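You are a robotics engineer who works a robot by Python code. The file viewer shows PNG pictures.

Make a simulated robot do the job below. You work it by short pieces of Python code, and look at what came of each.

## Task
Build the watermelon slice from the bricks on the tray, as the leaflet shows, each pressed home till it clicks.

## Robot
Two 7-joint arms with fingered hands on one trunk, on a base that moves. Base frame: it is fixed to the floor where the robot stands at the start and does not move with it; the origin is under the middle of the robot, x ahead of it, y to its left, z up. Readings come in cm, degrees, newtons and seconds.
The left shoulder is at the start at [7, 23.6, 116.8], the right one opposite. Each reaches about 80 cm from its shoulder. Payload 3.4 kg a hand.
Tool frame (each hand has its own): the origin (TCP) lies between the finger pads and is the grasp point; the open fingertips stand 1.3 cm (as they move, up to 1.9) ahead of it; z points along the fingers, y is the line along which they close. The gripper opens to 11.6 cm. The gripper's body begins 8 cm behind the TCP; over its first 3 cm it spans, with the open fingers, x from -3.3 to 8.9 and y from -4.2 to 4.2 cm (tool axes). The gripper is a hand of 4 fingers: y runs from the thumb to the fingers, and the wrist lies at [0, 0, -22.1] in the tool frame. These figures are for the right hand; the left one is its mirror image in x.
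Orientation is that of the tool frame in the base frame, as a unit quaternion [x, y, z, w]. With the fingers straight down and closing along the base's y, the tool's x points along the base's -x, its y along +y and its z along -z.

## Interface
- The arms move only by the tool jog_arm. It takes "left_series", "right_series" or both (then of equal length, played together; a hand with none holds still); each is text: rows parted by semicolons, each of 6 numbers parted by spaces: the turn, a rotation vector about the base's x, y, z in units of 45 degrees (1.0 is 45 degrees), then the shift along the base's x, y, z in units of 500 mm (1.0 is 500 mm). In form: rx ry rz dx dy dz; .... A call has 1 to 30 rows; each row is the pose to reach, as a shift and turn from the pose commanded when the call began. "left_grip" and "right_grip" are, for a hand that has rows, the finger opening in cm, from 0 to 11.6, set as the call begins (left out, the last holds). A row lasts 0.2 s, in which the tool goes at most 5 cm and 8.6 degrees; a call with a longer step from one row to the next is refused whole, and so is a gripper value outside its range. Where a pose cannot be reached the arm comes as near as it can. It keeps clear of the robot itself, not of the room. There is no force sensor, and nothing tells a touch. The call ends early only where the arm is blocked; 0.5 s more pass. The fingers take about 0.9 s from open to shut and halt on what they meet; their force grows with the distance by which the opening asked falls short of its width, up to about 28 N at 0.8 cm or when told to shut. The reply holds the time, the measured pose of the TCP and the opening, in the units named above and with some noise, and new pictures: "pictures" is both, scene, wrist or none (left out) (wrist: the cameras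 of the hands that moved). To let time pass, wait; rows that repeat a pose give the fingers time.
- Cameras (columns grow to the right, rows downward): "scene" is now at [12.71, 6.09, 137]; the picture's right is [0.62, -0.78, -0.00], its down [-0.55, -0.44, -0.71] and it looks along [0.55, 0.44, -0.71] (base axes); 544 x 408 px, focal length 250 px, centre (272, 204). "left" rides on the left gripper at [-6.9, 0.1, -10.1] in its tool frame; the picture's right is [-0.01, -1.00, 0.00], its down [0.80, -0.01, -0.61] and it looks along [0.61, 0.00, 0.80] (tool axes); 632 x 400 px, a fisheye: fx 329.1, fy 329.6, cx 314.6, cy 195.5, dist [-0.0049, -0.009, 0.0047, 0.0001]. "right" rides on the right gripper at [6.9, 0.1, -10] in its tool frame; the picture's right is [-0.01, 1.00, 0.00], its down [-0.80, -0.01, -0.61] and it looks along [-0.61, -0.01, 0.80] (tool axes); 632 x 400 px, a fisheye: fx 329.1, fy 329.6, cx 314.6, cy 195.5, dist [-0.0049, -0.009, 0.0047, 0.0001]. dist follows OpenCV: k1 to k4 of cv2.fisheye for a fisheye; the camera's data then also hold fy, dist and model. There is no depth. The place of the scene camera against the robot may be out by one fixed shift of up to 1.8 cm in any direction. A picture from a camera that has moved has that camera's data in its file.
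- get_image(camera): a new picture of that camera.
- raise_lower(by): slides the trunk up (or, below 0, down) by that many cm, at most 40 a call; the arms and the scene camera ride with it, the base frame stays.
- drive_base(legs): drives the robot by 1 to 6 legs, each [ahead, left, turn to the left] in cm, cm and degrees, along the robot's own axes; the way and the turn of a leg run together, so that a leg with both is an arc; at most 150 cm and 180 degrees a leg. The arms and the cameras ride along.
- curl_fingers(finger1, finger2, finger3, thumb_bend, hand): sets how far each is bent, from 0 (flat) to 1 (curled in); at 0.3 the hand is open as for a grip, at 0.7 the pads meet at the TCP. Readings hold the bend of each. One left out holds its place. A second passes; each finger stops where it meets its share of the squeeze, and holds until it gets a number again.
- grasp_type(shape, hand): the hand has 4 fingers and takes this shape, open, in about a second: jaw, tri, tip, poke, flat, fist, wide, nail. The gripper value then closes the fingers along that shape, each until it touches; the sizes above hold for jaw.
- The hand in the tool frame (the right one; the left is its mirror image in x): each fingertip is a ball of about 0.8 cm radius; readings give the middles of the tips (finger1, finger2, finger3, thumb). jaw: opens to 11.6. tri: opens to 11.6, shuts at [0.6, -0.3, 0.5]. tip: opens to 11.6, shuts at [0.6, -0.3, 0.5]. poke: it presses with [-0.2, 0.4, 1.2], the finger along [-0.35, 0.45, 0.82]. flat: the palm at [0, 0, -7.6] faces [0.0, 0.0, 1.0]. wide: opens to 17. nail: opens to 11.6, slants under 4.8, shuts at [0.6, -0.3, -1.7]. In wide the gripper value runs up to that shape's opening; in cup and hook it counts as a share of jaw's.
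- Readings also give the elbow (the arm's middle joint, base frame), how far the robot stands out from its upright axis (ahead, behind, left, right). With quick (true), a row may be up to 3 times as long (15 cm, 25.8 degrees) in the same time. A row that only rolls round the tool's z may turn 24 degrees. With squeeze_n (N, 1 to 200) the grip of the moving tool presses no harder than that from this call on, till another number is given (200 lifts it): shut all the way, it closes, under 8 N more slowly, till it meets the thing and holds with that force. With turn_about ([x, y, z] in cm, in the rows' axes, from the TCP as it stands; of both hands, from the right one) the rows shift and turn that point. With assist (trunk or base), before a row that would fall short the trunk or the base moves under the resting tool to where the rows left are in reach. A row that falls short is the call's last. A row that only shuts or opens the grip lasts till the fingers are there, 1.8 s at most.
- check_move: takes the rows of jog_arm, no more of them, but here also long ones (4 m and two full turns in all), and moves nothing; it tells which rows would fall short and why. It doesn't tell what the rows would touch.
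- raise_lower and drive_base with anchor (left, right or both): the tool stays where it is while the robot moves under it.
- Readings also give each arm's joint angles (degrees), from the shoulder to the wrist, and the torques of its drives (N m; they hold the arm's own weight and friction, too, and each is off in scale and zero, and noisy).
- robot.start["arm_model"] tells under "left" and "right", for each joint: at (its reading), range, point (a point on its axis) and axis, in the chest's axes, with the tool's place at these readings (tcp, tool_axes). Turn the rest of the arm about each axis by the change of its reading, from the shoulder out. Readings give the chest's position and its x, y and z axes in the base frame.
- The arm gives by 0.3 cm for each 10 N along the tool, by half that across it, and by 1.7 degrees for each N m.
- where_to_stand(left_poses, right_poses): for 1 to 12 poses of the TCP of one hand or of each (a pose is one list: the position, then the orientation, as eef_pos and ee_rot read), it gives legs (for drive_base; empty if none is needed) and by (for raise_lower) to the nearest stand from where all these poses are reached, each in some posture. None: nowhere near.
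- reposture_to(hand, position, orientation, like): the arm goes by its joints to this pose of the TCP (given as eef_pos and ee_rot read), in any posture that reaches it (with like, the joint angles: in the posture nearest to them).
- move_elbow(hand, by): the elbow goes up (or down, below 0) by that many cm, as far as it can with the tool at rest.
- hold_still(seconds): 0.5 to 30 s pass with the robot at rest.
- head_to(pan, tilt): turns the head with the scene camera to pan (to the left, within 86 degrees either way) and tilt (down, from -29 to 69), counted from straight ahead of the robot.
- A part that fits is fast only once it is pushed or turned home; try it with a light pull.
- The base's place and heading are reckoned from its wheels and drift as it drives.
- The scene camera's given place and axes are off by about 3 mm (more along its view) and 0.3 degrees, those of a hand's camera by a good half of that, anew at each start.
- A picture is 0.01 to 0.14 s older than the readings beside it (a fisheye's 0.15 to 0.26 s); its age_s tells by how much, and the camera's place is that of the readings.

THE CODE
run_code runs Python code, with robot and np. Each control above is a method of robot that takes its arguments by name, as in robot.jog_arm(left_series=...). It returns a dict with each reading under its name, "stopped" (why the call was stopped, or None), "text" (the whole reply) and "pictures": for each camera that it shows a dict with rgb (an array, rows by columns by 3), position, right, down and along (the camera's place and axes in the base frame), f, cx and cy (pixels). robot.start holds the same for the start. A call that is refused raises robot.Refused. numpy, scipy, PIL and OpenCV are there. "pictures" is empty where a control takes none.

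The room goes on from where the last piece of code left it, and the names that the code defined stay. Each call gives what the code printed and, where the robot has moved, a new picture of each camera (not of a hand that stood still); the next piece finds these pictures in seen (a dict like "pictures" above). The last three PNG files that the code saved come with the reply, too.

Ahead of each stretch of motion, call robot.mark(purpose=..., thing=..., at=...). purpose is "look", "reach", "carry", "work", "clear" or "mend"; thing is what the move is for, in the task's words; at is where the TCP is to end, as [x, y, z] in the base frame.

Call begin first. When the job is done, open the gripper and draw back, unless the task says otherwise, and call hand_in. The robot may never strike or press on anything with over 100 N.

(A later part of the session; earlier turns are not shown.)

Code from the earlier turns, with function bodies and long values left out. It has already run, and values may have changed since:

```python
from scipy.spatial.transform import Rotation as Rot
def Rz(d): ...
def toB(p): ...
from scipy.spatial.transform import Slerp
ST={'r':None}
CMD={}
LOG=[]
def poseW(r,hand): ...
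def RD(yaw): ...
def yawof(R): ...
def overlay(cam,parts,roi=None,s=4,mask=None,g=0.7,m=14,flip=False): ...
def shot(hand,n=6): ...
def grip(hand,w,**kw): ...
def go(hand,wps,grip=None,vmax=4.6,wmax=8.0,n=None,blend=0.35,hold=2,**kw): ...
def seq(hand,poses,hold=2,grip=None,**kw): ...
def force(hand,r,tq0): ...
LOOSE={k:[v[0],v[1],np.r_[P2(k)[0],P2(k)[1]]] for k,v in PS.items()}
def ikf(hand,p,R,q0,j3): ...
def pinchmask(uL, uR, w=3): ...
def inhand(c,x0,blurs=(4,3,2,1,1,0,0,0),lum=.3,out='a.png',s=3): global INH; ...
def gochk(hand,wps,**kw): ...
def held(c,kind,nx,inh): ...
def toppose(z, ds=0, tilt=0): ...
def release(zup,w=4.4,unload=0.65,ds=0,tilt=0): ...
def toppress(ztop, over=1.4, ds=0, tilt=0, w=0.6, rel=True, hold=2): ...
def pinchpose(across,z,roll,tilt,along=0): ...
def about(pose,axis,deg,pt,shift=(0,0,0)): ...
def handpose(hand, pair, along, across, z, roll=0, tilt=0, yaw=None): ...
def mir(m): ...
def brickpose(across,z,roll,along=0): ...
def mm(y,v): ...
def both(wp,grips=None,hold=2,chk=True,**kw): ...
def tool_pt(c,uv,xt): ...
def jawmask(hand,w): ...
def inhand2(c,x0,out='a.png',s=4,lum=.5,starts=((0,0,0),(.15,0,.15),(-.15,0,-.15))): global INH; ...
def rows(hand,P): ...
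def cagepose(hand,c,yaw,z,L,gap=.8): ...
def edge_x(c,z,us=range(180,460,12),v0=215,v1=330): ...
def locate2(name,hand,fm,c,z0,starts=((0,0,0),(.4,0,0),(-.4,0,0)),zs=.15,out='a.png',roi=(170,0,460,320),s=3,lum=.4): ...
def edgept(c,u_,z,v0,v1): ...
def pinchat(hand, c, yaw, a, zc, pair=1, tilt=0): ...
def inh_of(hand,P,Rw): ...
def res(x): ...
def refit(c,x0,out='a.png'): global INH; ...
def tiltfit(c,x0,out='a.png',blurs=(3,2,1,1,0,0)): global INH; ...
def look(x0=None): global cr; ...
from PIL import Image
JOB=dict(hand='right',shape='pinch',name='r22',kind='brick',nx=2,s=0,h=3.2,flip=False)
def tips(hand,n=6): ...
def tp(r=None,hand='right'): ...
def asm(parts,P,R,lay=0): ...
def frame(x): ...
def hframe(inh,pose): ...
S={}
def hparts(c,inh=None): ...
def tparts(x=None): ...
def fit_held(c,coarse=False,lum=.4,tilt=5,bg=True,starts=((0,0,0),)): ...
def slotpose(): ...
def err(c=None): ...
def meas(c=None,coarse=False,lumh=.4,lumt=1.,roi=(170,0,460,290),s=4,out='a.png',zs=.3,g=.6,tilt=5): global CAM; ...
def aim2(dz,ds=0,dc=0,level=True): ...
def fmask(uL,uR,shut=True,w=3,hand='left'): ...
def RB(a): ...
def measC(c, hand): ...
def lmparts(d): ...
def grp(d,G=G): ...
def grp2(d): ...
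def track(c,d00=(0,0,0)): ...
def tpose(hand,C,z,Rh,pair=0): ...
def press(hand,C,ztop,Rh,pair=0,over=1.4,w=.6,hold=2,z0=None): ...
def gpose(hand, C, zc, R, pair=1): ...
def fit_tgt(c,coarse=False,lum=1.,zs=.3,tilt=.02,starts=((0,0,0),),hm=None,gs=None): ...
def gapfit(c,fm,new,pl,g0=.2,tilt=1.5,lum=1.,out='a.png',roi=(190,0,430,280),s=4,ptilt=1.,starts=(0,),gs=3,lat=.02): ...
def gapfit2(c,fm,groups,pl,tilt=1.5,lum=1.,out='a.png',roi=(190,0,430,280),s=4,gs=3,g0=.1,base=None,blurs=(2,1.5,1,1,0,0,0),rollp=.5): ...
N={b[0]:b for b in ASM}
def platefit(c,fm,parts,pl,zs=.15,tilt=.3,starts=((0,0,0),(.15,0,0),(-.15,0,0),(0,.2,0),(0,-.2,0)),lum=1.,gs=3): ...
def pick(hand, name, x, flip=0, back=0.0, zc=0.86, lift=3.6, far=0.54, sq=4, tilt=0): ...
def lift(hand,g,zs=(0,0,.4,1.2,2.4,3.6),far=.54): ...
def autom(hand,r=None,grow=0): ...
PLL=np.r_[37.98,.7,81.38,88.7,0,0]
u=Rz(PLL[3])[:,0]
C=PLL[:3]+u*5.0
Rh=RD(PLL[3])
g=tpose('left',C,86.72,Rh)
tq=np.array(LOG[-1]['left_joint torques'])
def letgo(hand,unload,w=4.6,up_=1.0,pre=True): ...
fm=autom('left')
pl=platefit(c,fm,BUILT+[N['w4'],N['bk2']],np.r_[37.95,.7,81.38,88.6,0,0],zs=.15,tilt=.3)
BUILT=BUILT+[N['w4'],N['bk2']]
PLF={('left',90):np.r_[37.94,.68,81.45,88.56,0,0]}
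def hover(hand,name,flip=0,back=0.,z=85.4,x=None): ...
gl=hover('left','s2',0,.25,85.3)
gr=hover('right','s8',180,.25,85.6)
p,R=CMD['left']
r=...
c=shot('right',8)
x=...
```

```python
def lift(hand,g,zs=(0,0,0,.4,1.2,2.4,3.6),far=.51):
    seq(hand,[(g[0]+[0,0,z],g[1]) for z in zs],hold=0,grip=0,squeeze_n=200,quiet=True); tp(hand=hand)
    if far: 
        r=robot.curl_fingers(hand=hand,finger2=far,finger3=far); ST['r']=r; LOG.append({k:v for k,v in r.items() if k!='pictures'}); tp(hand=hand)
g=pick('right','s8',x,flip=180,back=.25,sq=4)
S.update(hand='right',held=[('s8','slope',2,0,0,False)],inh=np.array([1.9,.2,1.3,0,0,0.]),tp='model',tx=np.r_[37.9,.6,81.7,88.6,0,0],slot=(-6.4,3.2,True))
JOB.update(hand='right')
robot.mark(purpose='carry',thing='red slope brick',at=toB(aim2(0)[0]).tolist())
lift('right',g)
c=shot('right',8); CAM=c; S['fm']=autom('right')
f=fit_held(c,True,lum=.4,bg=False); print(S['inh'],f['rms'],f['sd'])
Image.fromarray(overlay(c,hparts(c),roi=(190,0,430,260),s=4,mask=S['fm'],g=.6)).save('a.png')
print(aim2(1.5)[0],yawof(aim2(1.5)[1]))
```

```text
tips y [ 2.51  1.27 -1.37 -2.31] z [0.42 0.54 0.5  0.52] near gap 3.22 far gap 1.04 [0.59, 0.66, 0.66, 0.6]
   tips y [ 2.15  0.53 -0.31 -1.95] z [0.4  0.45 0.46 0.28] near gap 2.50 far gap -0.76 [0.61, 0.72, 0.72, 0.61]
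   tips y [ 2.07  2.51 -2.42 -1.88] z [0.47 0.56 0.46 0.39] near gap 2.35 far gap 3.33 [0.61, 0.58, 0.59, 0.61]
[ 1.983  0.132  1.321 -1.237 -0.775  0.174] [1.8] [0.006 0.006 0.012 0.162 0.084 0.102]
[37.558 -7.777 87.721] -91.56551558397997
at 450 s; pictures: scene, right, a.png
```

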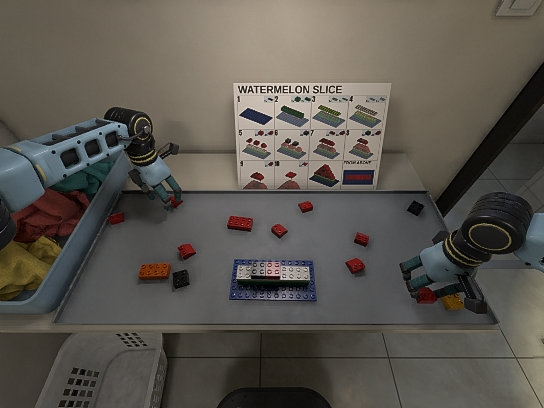

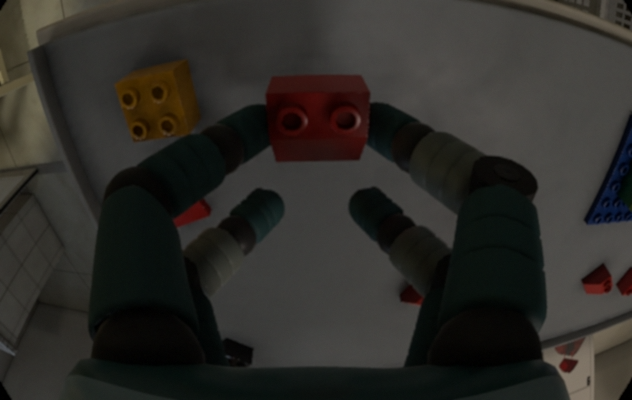

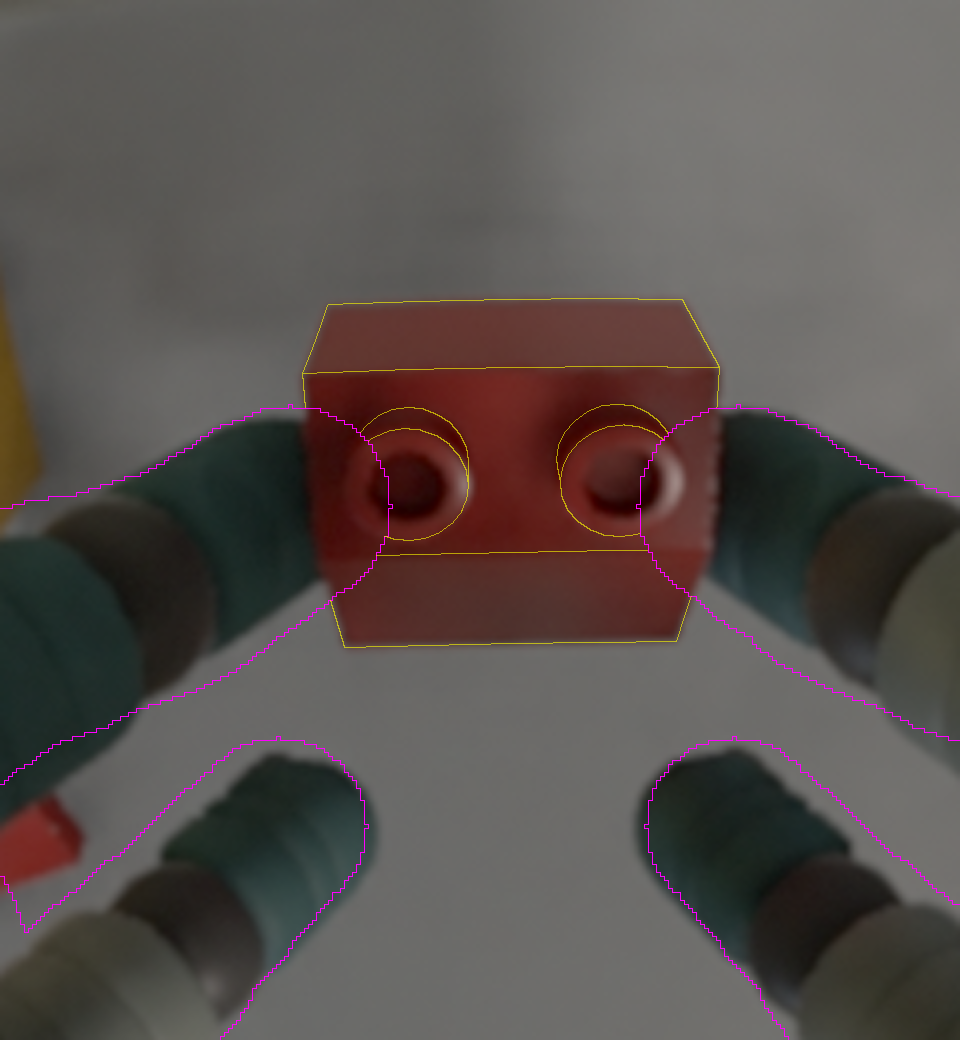

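```python
def carry(hand,g,via=None,zc=None,vmax=3.8):
    p,R=CMD[hand]; zc=max(p[2]+1.5,g[0][2]+2.2) if zc is None else zc; d=g[0]-p; d[2]=0; n=np.linalg.norm(d); e=d/n
    sl=Slerp([0,1],Rot.from_matrix([R,g[1]]))
    w=[(np.r_[(p+e*min(3,n*.2))[:2],p[2]+(zc-p[2])*.6],sl(.14).as_matrix()),(np.r_[(p+d*.55)[:2],zc],sl(.55).as_matrix()),(np.r_[(g[0]-e*1.0)[:2],max(zc-.3,g[0][2]+1.6)],sl(.94).as_matrix()),g]
    r=gochk(hand,w,vmax=vmax,wmax=8.4,hold=3,blend=.25); tp(hand=hand); return r
def look1(lumh=.4,roi=(170,0,460,340),s=3):
    global CAM
    h=S['hand']; c=shot(h,8); CAM=c; S['fm']=autom(h)
    fit_held(c,False,lum=lumh,bg=False)
    fit_tgt(c,False,lum=1,zs=.2,starts=((0,0,0),(.25,0,0),(-.25,0,0),(0,.3,0),(0,-.3,0),(.25,-.3,0),(-.25,.3,0)))
    return meas(c,lumh=lumh,roi=roi,s=s,zs=.2)
r=carry('right',aim2(1.4,level=False))
e,a=look1()
```

```text
right t 454.1 cmd [37.529 -7.794 87.591] yaw -91.6 dev [ 0.064  0.037 -0.051] [-0.1 -0.1 -0.1] w 2.6 
   q [55.5, 34.0, -69.2, 119.2, 63.6, -102.0, 78.4] tq [9.55, -0.18, 4.76, 2.08, -0.09, 0.21, 0.01]
   tips y [ 2.07  2.56 -2.5  -1.88] z [0.47 0.49 0.48 0.39] near gap 2.35 far gap 3.46 [0.61, 0.58, 0.59, 0.61]
target [38.172  0.625 81.763 88.733] [7.2] sd [0.005 0.004 0.012 0.066] | in hand [ 2.033  0.142  1.241 -0.92  -0.391  0.291] [2.9] sd [0.009 0.009 0.016 0.217 0.129 0.13 ]
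  ERR along -0.018 across -0.279 height 1.419 | roll 0.33 pitch 0.37 yaw -0.01
at 454 s; pictures: scene, right, a.png
```

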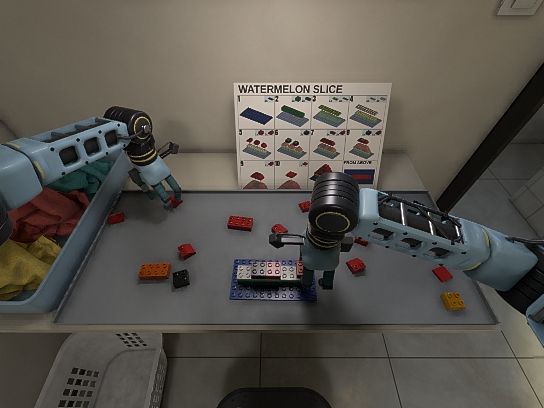

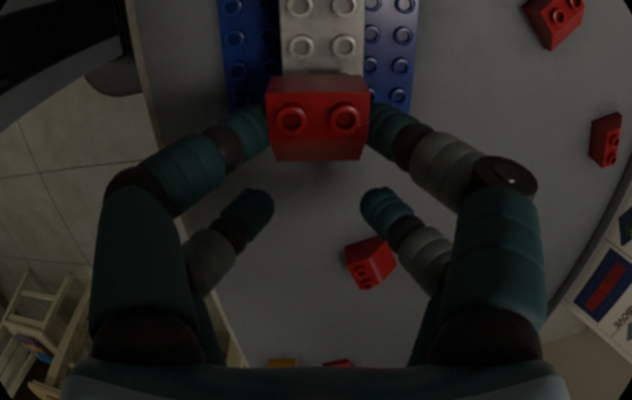

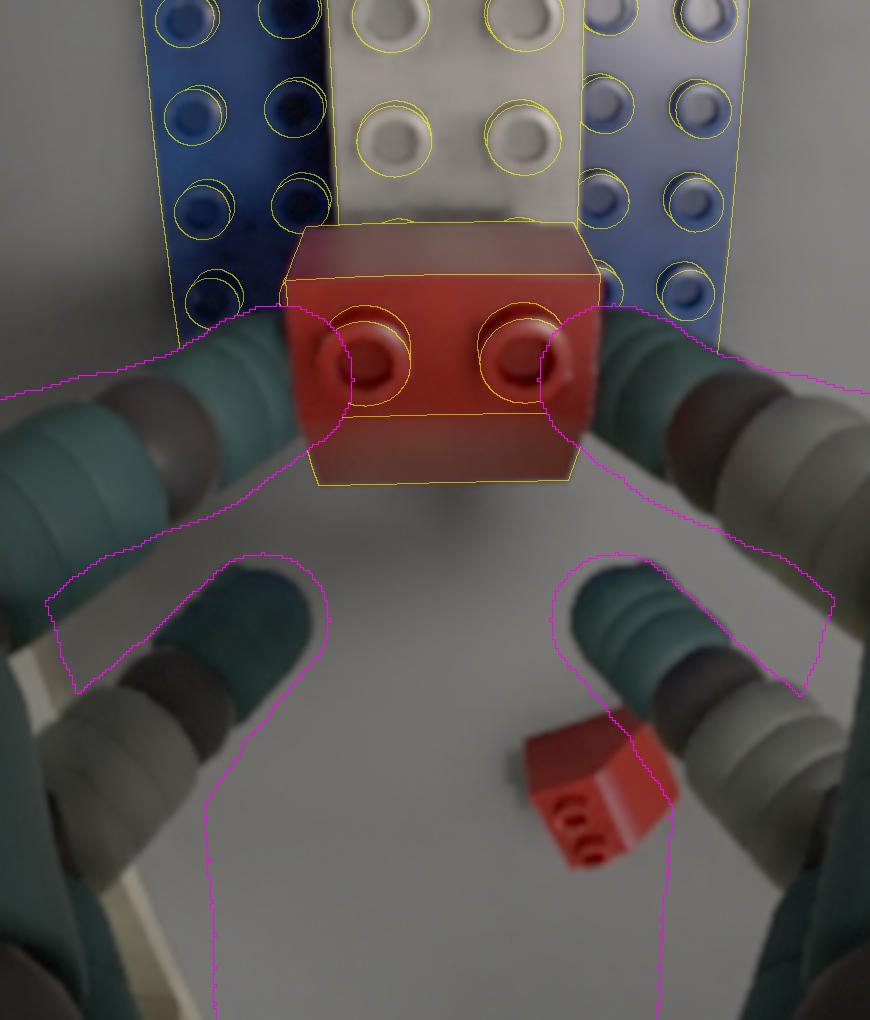

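```python
def near(dz=.64,ds=0,lumh=.4,roi=(200,0,420,240),s=4,via=None):
    h=S['hand']; g=aim2(dz,ds=ds,level=False); z=CMD[h][0][2]
    go(h,[(np.r_[(aim2(dz,ds=ds if via is None else via,level=False)[0])[:2],g[0][2]+(z-g[0][2])*.4],g[1]),g],vmax=.5,hold=4,quiet=True)
    return meas(shot(h,8),lumh=lumh,roi=roi,s=s,zs=.2)
e,a=near()
```

```text
target [38.214  0.722 81.804 88.803] [6.4] sd [0.004 0.004 0.011 0.059] | in hand [ 2.03   0.133  1.246 -1.141 -0.37   0.226] [2.5] sd [0.008 0.008 0.016 0.193 0.1   0.124]
  ERR along 0.099 across -0.057 height 0.593 | roll -0.23 pitch 0.02 yaw -0.13
at 456 s; pictures: scene, right, a.png
```

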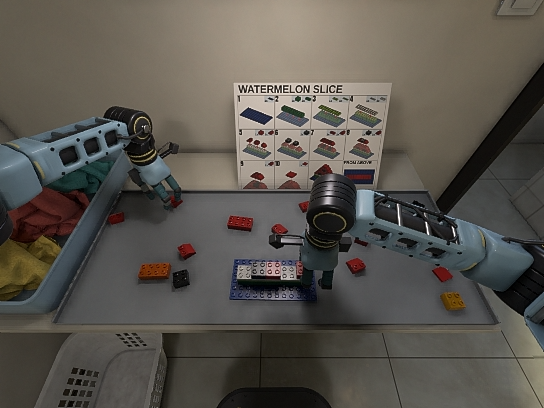

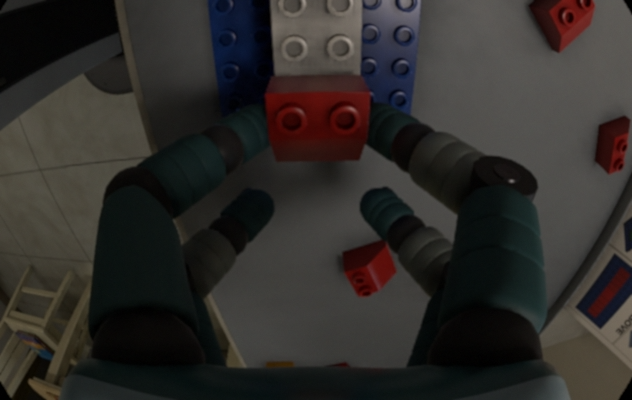

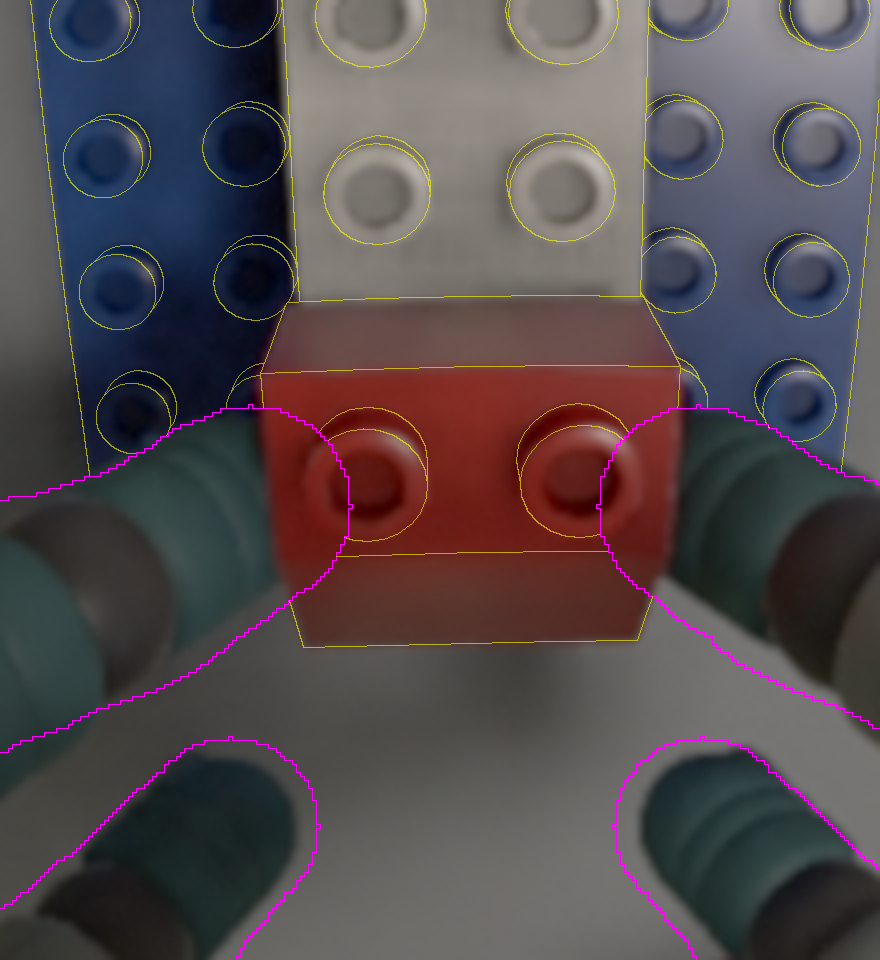

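```python
TQ={}
def touch(ds=0,dc=0,lumh=.4,roi=(200,0,420,240),s=4,zs=(.58,.55,.47,.35,.2,.03)):
    h=S['hand']; TQ[h]=np.array(LOG[-1][h+'_joint torques'])
    r=seq(h,[aim2(z,ds=ds,dc=dc,level=False) for z in zs],hold=3,quiet=True); print('force',force(h,r,TQ[h]))
    S['tx'][2]-=.2
    return meas(shot(h,8),lumh=lumh,roi=roi,s=s,zs=.5)
def push(d=1.1,lumh=.4,roi=(200,0,420,240),s=4):
    h=S['hand']; p,R=CMD[h]; n=int(np.ceil(d/.3))
    r=seq(h,[(p-[0,0,d*(i+1)/n],R) for i in range(n)],hold=2,quiet=True); tp(hand=h); print('force',force(h,r,TQ[h]))
    S['tx'][2]=S['tx'][2]-(poseW(r,h)[0][2]-CMD[h][0][2]-.15); S['inh'][2]-=.2
    c=shot(h,8); fit_held(c,True,lum=lumh,bg=False,starts=((0,0,0),(0,0,-.3))); fit_tgt(c,False,lum=1,zs=.5,starts=((0,0,0),(0,0,.25),(0,0,-.25)),tilt=.02)
    return meas(c,lumh=lumh,roi=roi,s=s,zs=.5)
e,a=touch()
```

```text
force (array([-0.958, -1.8  ,  8.211]), np.float64(6.933503449059968))
target [38.185  0.692 81.591 89.081] [6.7] sd [0.004 0.003 0.01  0.053] | in hand [ 1.986  0.136  1.187 -0.814 -1.885  0.608] [2.5] sd [0.009 0.007 0.016 0.184 0.117 0.117]
  ERR along 0.015 across -0.000 height 0.302 | roll 0.31 pitch -1.52 yaw 0.09
at 457 s; pictures: scene, right, a.png
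```

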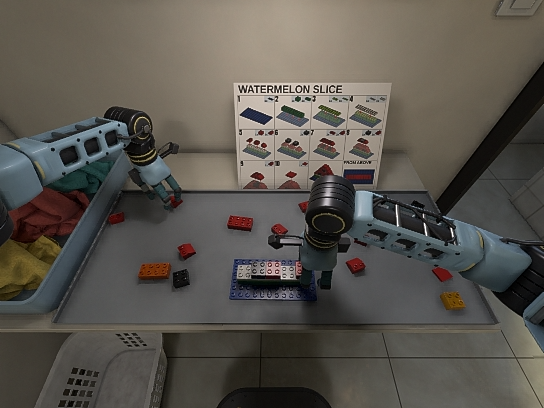

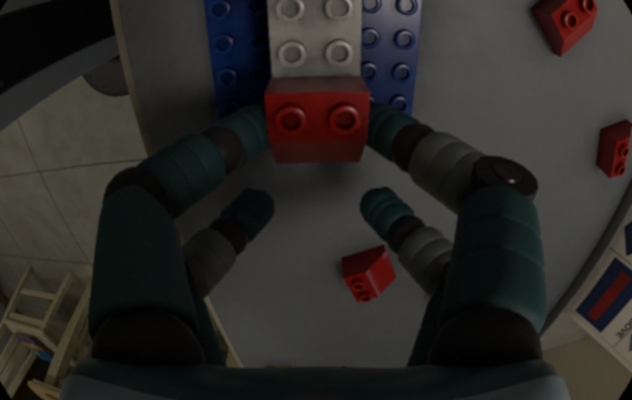

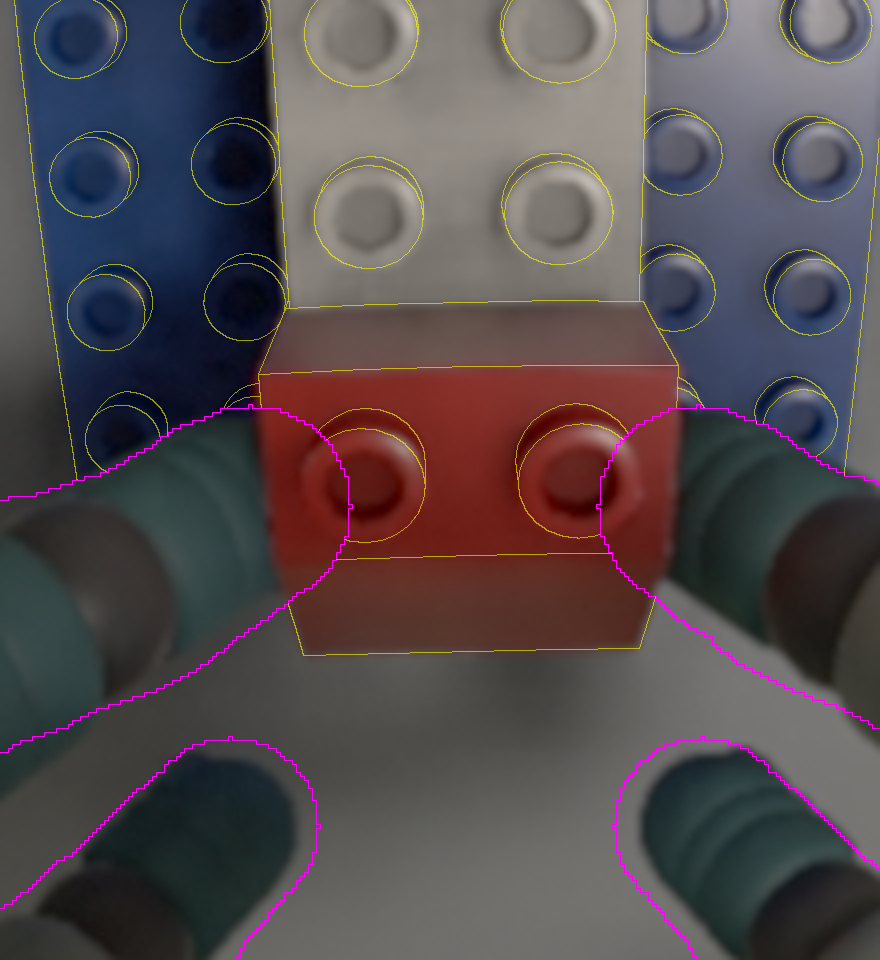

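```python
robot.mark(purpose='work',thing='red slope brick',at=toB(aim2(0)[0]).tolist())
e,a=push(1.15)
```

```text
tips y [ 2.07  2.56 -2.5  -1.88] z [0.47 0.49 0.48 0.41] near gap 2.35 far gap 3.46 [0.61, 0.58, 0.59, 0.61]
force (array([-1.053, -2.938, 24.824]), np.float64(23.012000697700383))
target [38.185  0.692 80.864 88.991] [6.9] sd [0.004 0.003 0.009 0.056] | in hand [ 1.972  0.127  1.095 -1.607 -1.191  0.534] [2.5] sd [0.008 0.008 0.014 0.195 0.111 0.109]
  ERR along 0.031 across -0.002 height -0.031 | roll -0.46 pitch -0.80 yaw 0.11
at 459 s; pictures: scene, right, a.png
```

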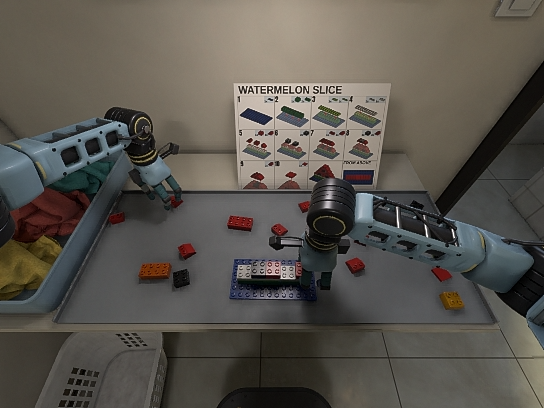

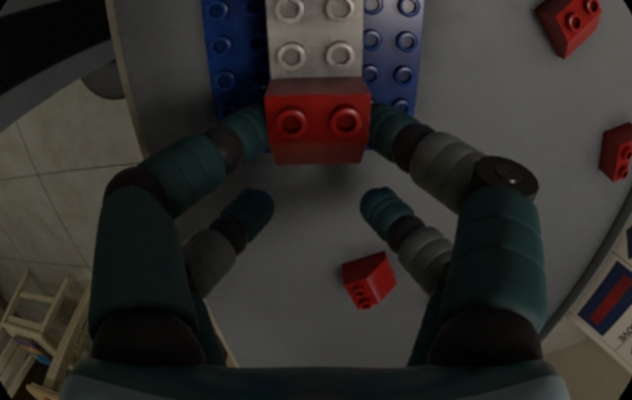

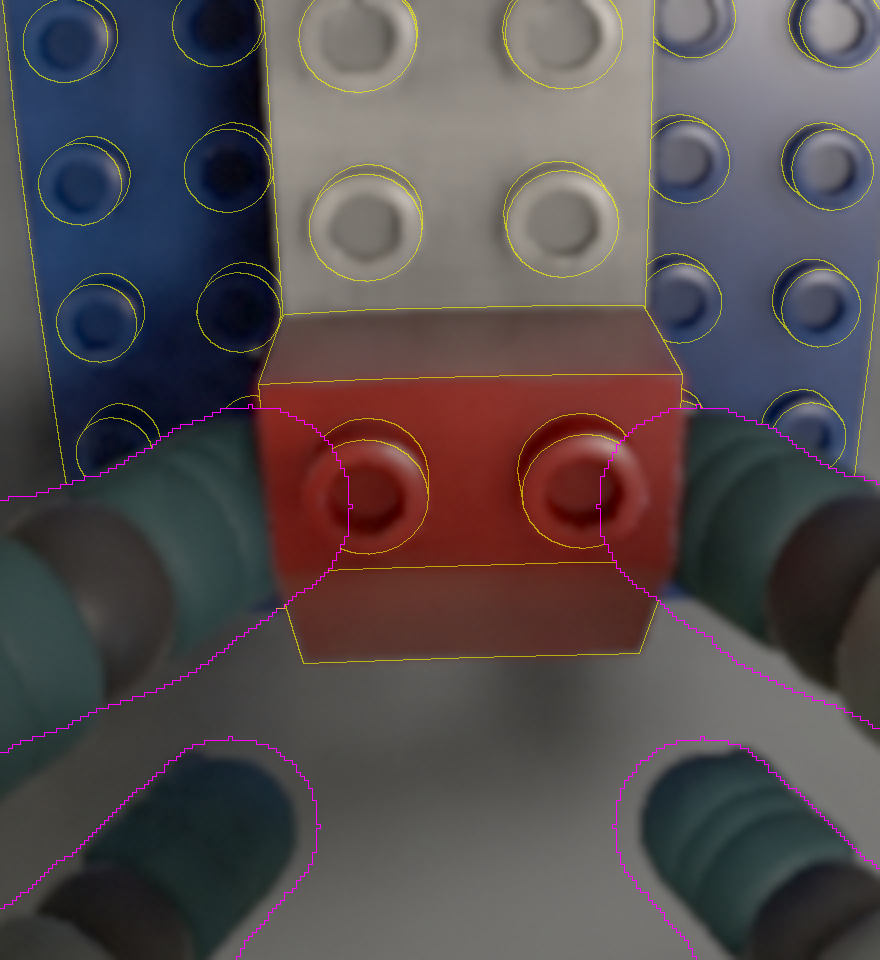

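```python
PLF['right',90]=np.r_[38.2,.7,81.8,88.9,0,0]
BUILT=BUILT+[('s8','slope',2,-6.4,3.2,True)]
robot.mark(purpose='clear',thing='red slope brick',at=toB(CMD['right'][0]+[0,0,2.5]).tolist())
r=letgo('right',.85,up_=1.6,pre=False)
gr=hover('right','bk3',0,0,85.6); print(gr[0],yawof(gr[1]))
robot.mark(purpose='reach',thing='black 2x2 brick',at=toB(gr[0]-[0,0,3.2]).tolist())
pr,Rr=CMD['right']
r=gochk('right',[(pr+[1,-2.5,2],Rr@Rz(10)),(gr[0]+[-1.5,2,3],RD(-212)),gr],vmax=4,wmax=8.4,hold=3)
c=shot('right',8); xb3=locate2('bk3','right',autom('right'),c,81.1,lum=1,starts=((0,0,0),(.3,0,0),(-.3,0,0),(0,.3,0),(0,-.3,0)),roi=(170,0,460,240),s=3,out='b.png')
c=shot('left',8); x=locate2('s2','left',autom('left'),c,80.75,lum=.3,starts=((0,0,0),(.3,0,0),(-.3,0,0)),roi=(170,0,460,240),s=3)
```

```text
tips y [ 3.13  3.12 -3.11 -3.11] z [0.51 0.51 0.48 0.49] near gap 4.64 far gap 4.63 [0.54, 0.54, 0.54, 0.55]
[ 57.521 -38.349  85.6  ] 137.51121185539026
right t 465.1 cmd [ 57.521 -38.349  85.6  ] yaw 137.5 dev [ 0.041  0.068 -0.16 ] [ 0.1  0.2 -0.2] w 4.47 
   q [59.4, 41.0, -48.4, 57.9, 60.2, -94.0, 140.1] tq [12.56, 3.46, 4.6, 2.47, -0.06, 0.16, 0.06]
locate bk3 [ 58.807 -40.093 -43.008  81.198] moved [-0.326 -0.173 -0.52 ] [4.1]
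locate s2 [ 61.807  28.991 -34.899  80.641] moved [-0.129 -0.076  0.02 ] [2.8]
at 465 s; pictures: scene, right, b.png, a.png
```

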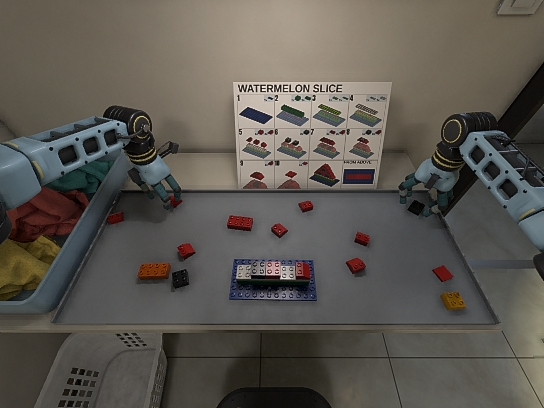

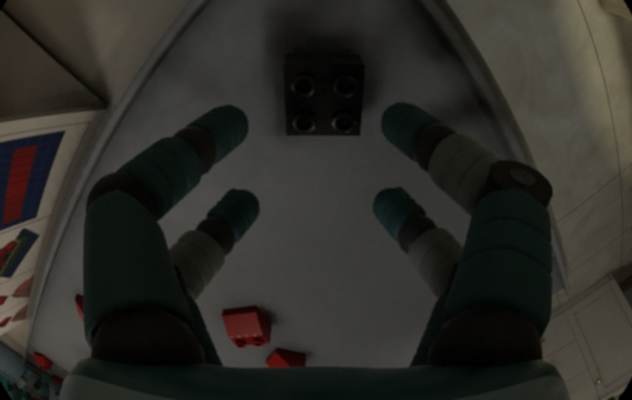

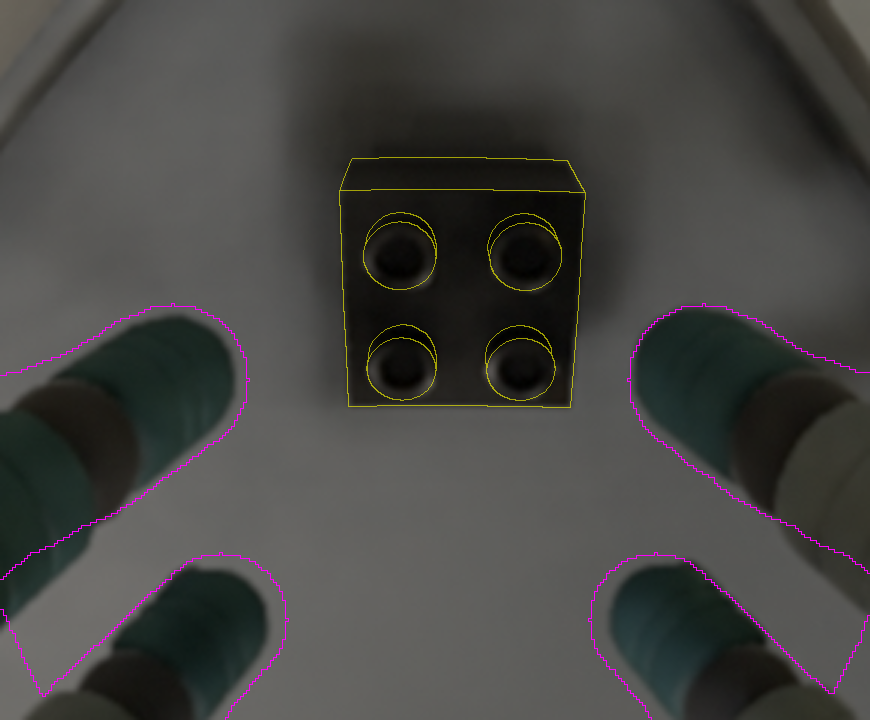

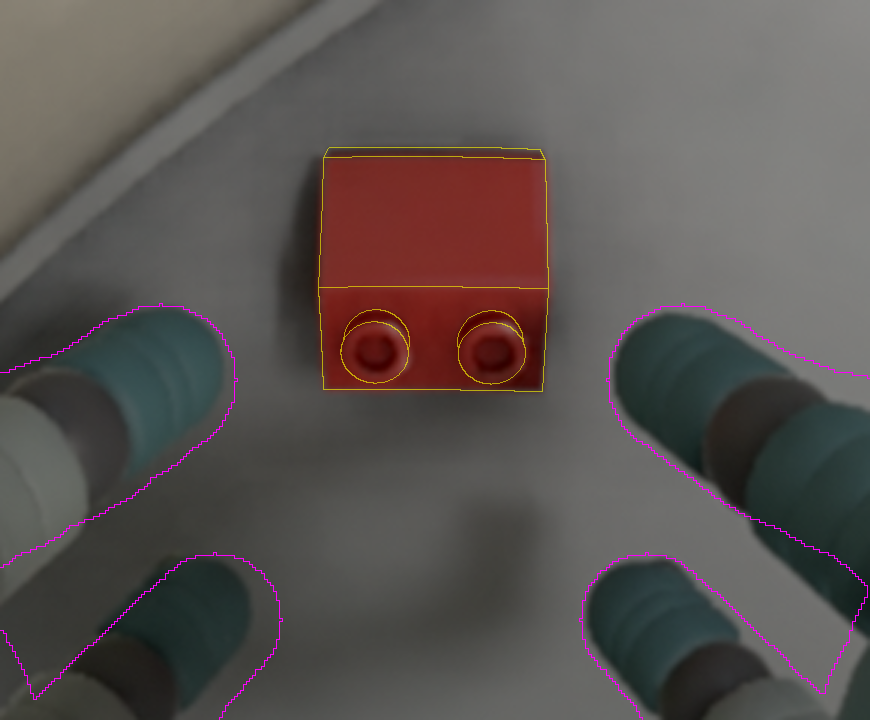

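```python
import inspect
print(x, CMD['left'][0])
robot.mark(purpose='reach',thing='red slope brick',at=toB(np.r_[x[:2],81.5]).tolist())
g=pick('left','s2',x,flip=0,back=.25)
S.clear(); S.update(hand='left',held=[('s2','slope',2,0,0,False)],inh=np.array([-2.3,.2,1.3,0,0,0.]),tp='model',tx=np.array(PLF['left',90],float),slot=(6.4,3.2,False)); JOB['hand']='left'
robot.mark(purpose='carry',thing='red slope brick',at=toB(np.array([38.2,7.1,86.])).tolist())
lift('left',g,far=.47)
c=shot('left',8); S['fm']=autom('left'); f=fit_held(c,True,bg=False); print(f['x'],f['rms'])
Image.fromarray(overlay(c,hparts(c),roi=(170,0,460,290),s=3,mask=S['fm'],g=.6)).save('a.png')
```

```text
[ 61.807  28.991 -34.899  80.641] [59.952 30.244 85.3  ]
   tips y [ 2.4   2.26 -2.16 -2.76] z [0.5  0.52 0.49 0.51] near gap 3.56 far gap 2.82 [0.59, 0.6, 0.6, 0.58]
   tips y [ 2.07  0.3  -0.61 -2.01] z [0.36 0.27 0.29 0.29] near gap 2.48 far gap -0.69 [0.61, 0.73, 0.71, 0.6]
   tips y [ 2.05  3.08 -3.55 -2.18] z [0.41 0.69 0.54 0.41] near gap 2.63 far gap 5.03 [0.62, 0.54, 0.51, 0.6]
[-2.307  0.191  1.433  0.251  0.821 -0.86 ] [2.8]
at 471 s; pictures: scene, left, a.png
```

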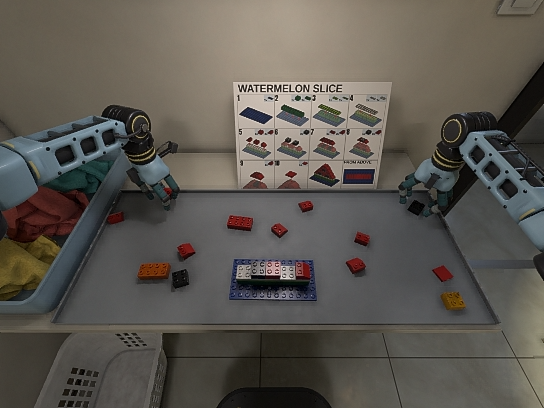

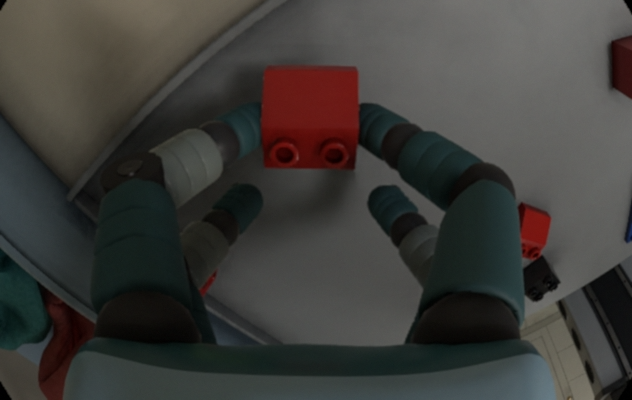

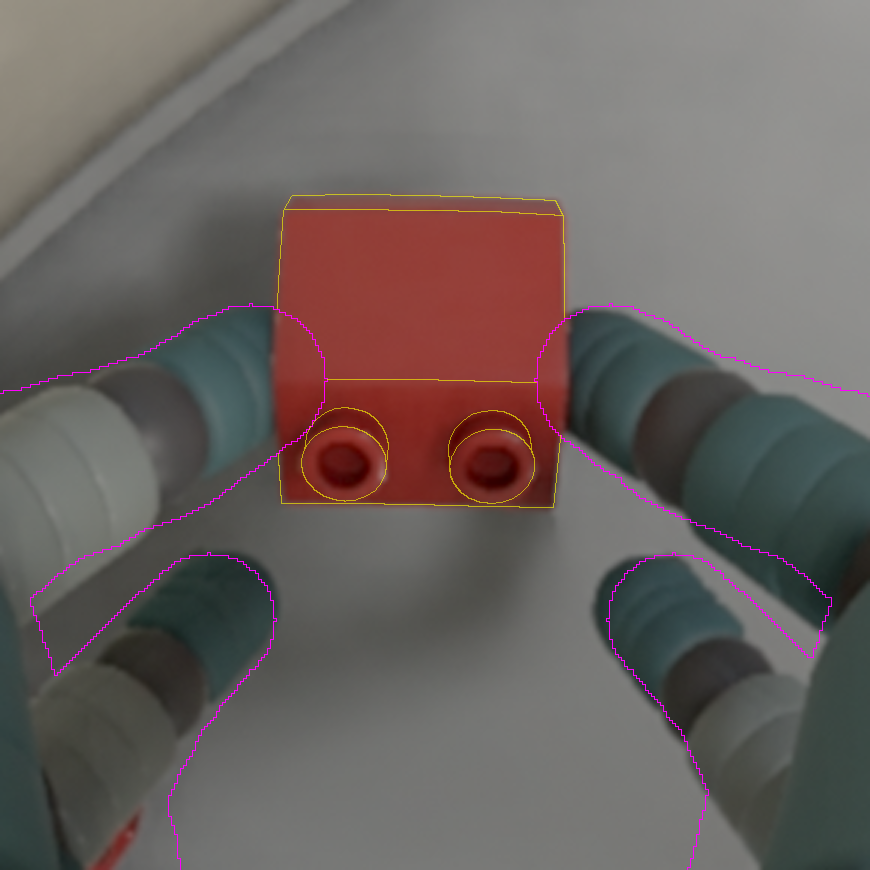

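```python
gg=aim2(1.4,.5,level=False); print(gg[0],CMD['left'][0])
carry('left',gg)
look1()
```

```text
[38.275  5.249 87.45 ] [59.823 30.168 85.601]
left t 474.7 cmd [38.275  5.249 87.45 ] yaw 89.4 dev [ 0.009  0.01  -0.   ] [0.1 0.2 0. ] w 2.57 
   q [94.3, 27.1, -107.4, 112.3, -92.7, 75.1, 84.5] tq [11.68, 0.18, 5.79, -0.61, -0.04, -0.12, 0.1]
   tips y [ 2.05  3.08 -3.55 -2.18] z [0.41 0.69 0.54 0.41] near gap 2.63 far gap 5.03 [0.62, 0.54, 0.51, 0.6]
target [37.927  0.714 81.334 88.632] [6.1] sd [0.002 0.005 0.005 0.024] | in hand [-2.324  0.171  1.36   0.587  1.892 -0.652] [2.4] sd [0.006 0.005 0.013 0.185 0.189 0.123]
  ERR along 0.485 across -0.042 height 1.584 | roll 0.32 pitch 1.11 yaw 0.14
at 475 s; pictures: scene, left, a.png
```

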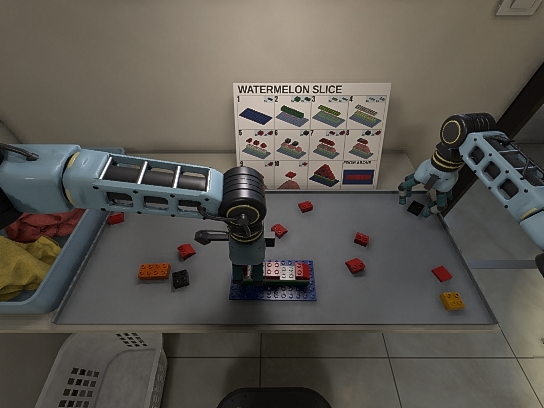

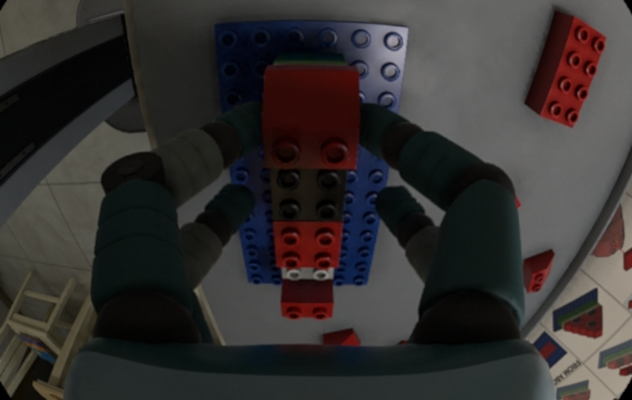

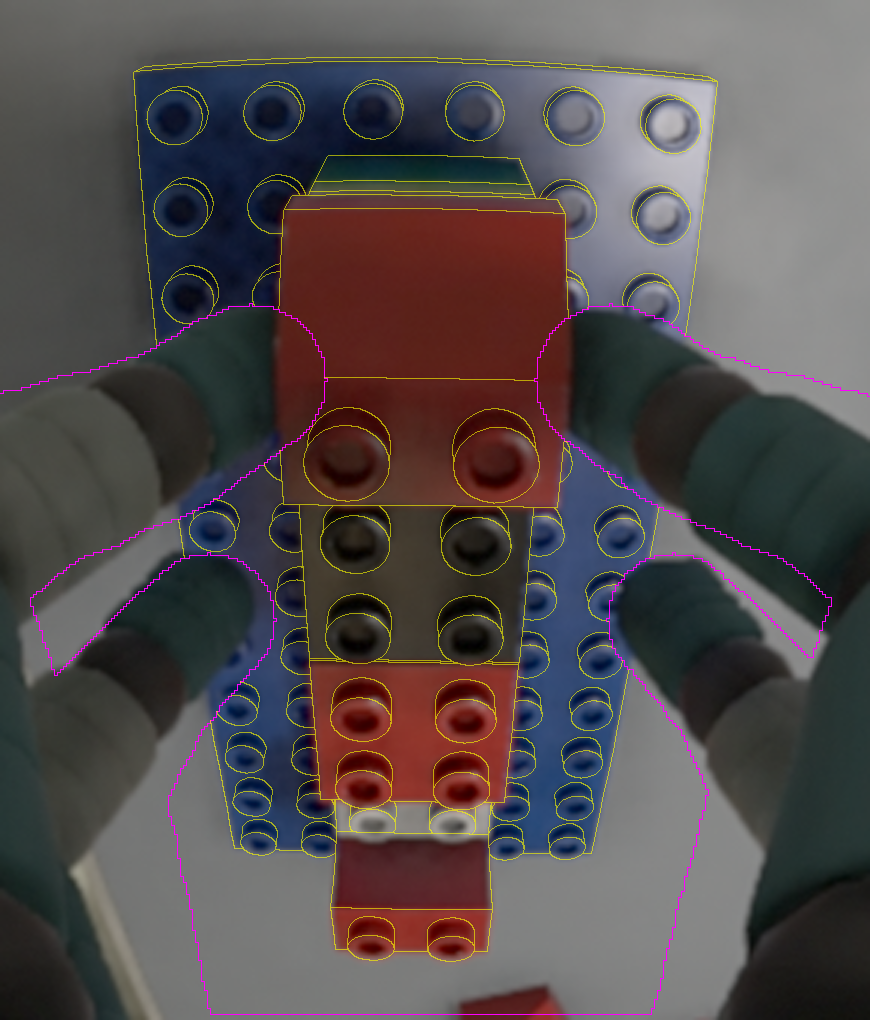

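```python
near(.64,ds=.02,via=.15)
```

```text
target [37.942  0.642 81.353 88.59 ] [6.9] sd [0.002 0.004 0.005 0.023] | in hand [-2.348  0.15   1.362 -0.105  0.853 -0.233] [1.9] sd [0.007 0.007 0.011 0.233 0.208 0.144]
  ERR along 0.120 across -0.001 height 0.615 | roll -0.68 pitch -0.99 yaw 0.46
at 476 s; pictures: scene, left, a.png
```

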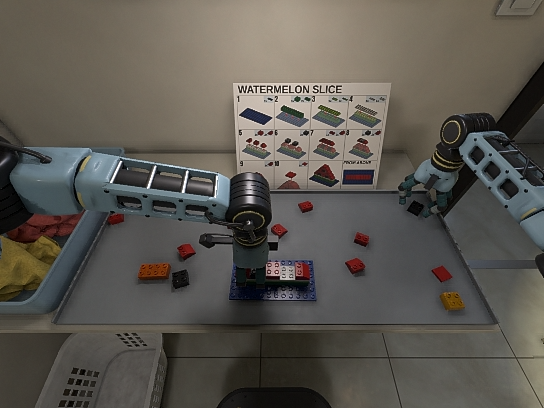

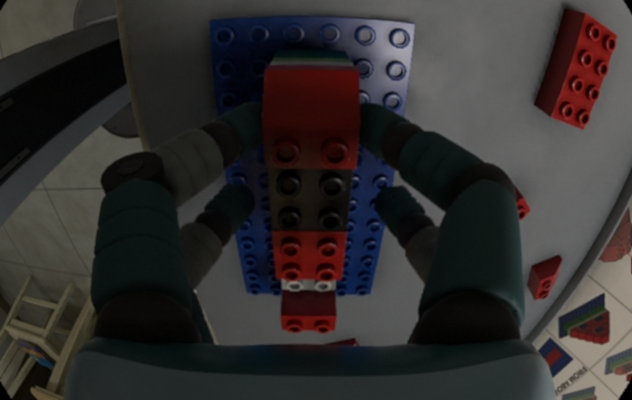

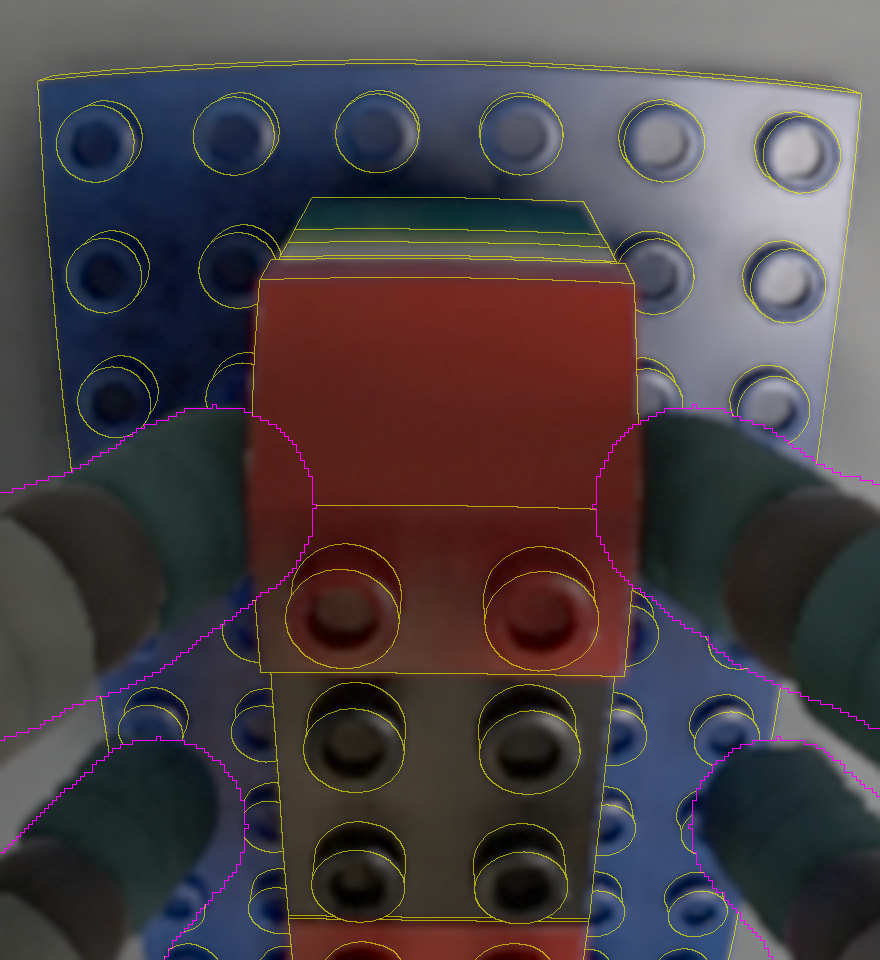

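```python
robot.mark(purpose='work',thing='red slope brick',at=toB(aim2(0,level=False)[0]).tolist())
touch(ds=-.02)
```

```text
force (array([-0.787,  1.796,  7.554]), np.float64(6.201021792019482))
target [37.957  0.645 81.109 88.595] [6.6] sd [0.002 0.004 0.005 0.021] | in hand [-2.344  0.141  1.325 -0.365  0.731 -0.226] [1.9] sd [0.006 0.007 0.011 0.237 0.202 0.162]
  ERR along -0.029 across 0.008 height 0.314 | roll -0.29 pitch -0.15 yaw -0.00
at 478 s; pictures: scene, left, a.png
```

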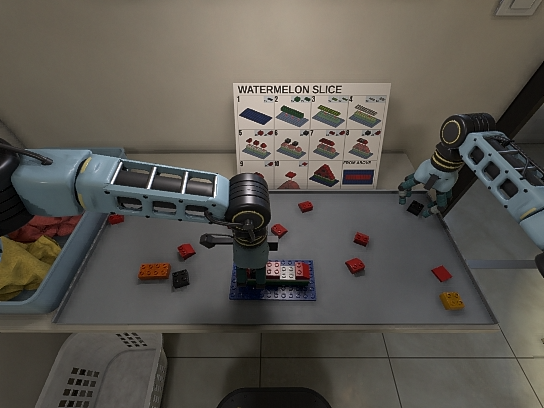

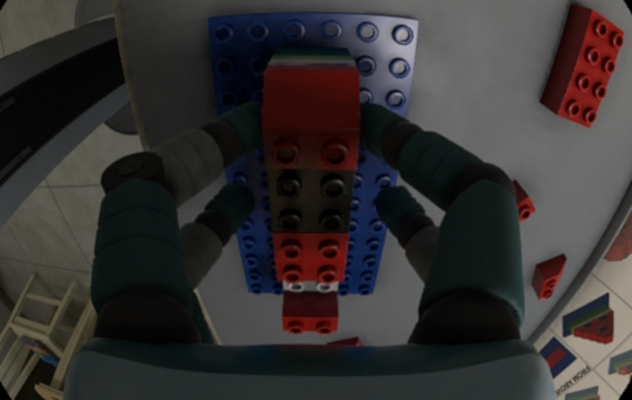

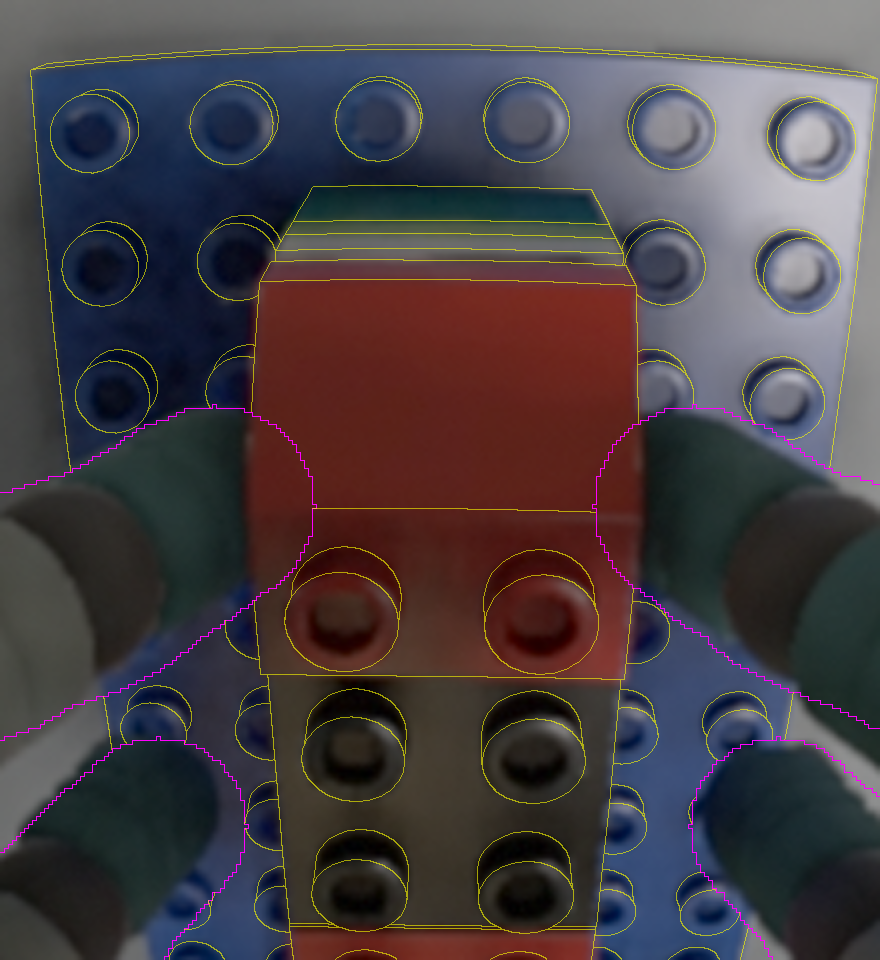

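```python
push(1.15)
```

```text
tips y [ 1.89  3.08 -3.55 -2.18] z [0.36 0.69 0.54 0.41] near gap 2.47 far gap 5.03 [0.62, 0.54, 0.51, 0.6]
force (array([-1.194,  4.17 , 26.546]), np.float64(23.780276248185768))
target [37.979  0.64  80.45  88.634] [6.5] sd [0.002 0.004 0.004 0.021] | in hand [-2.337  0.12   1.191  0.522  2.564 -0.453] [1.7] sd [0.006 0.006 0.012 0.231 0.182 0.161]
  ERR along -0.039 across 0.006 height -0.033 | roll 0.57 pitch 1.59 yaw -0.26
at 480 s; pictures: scene, left, a.png
```

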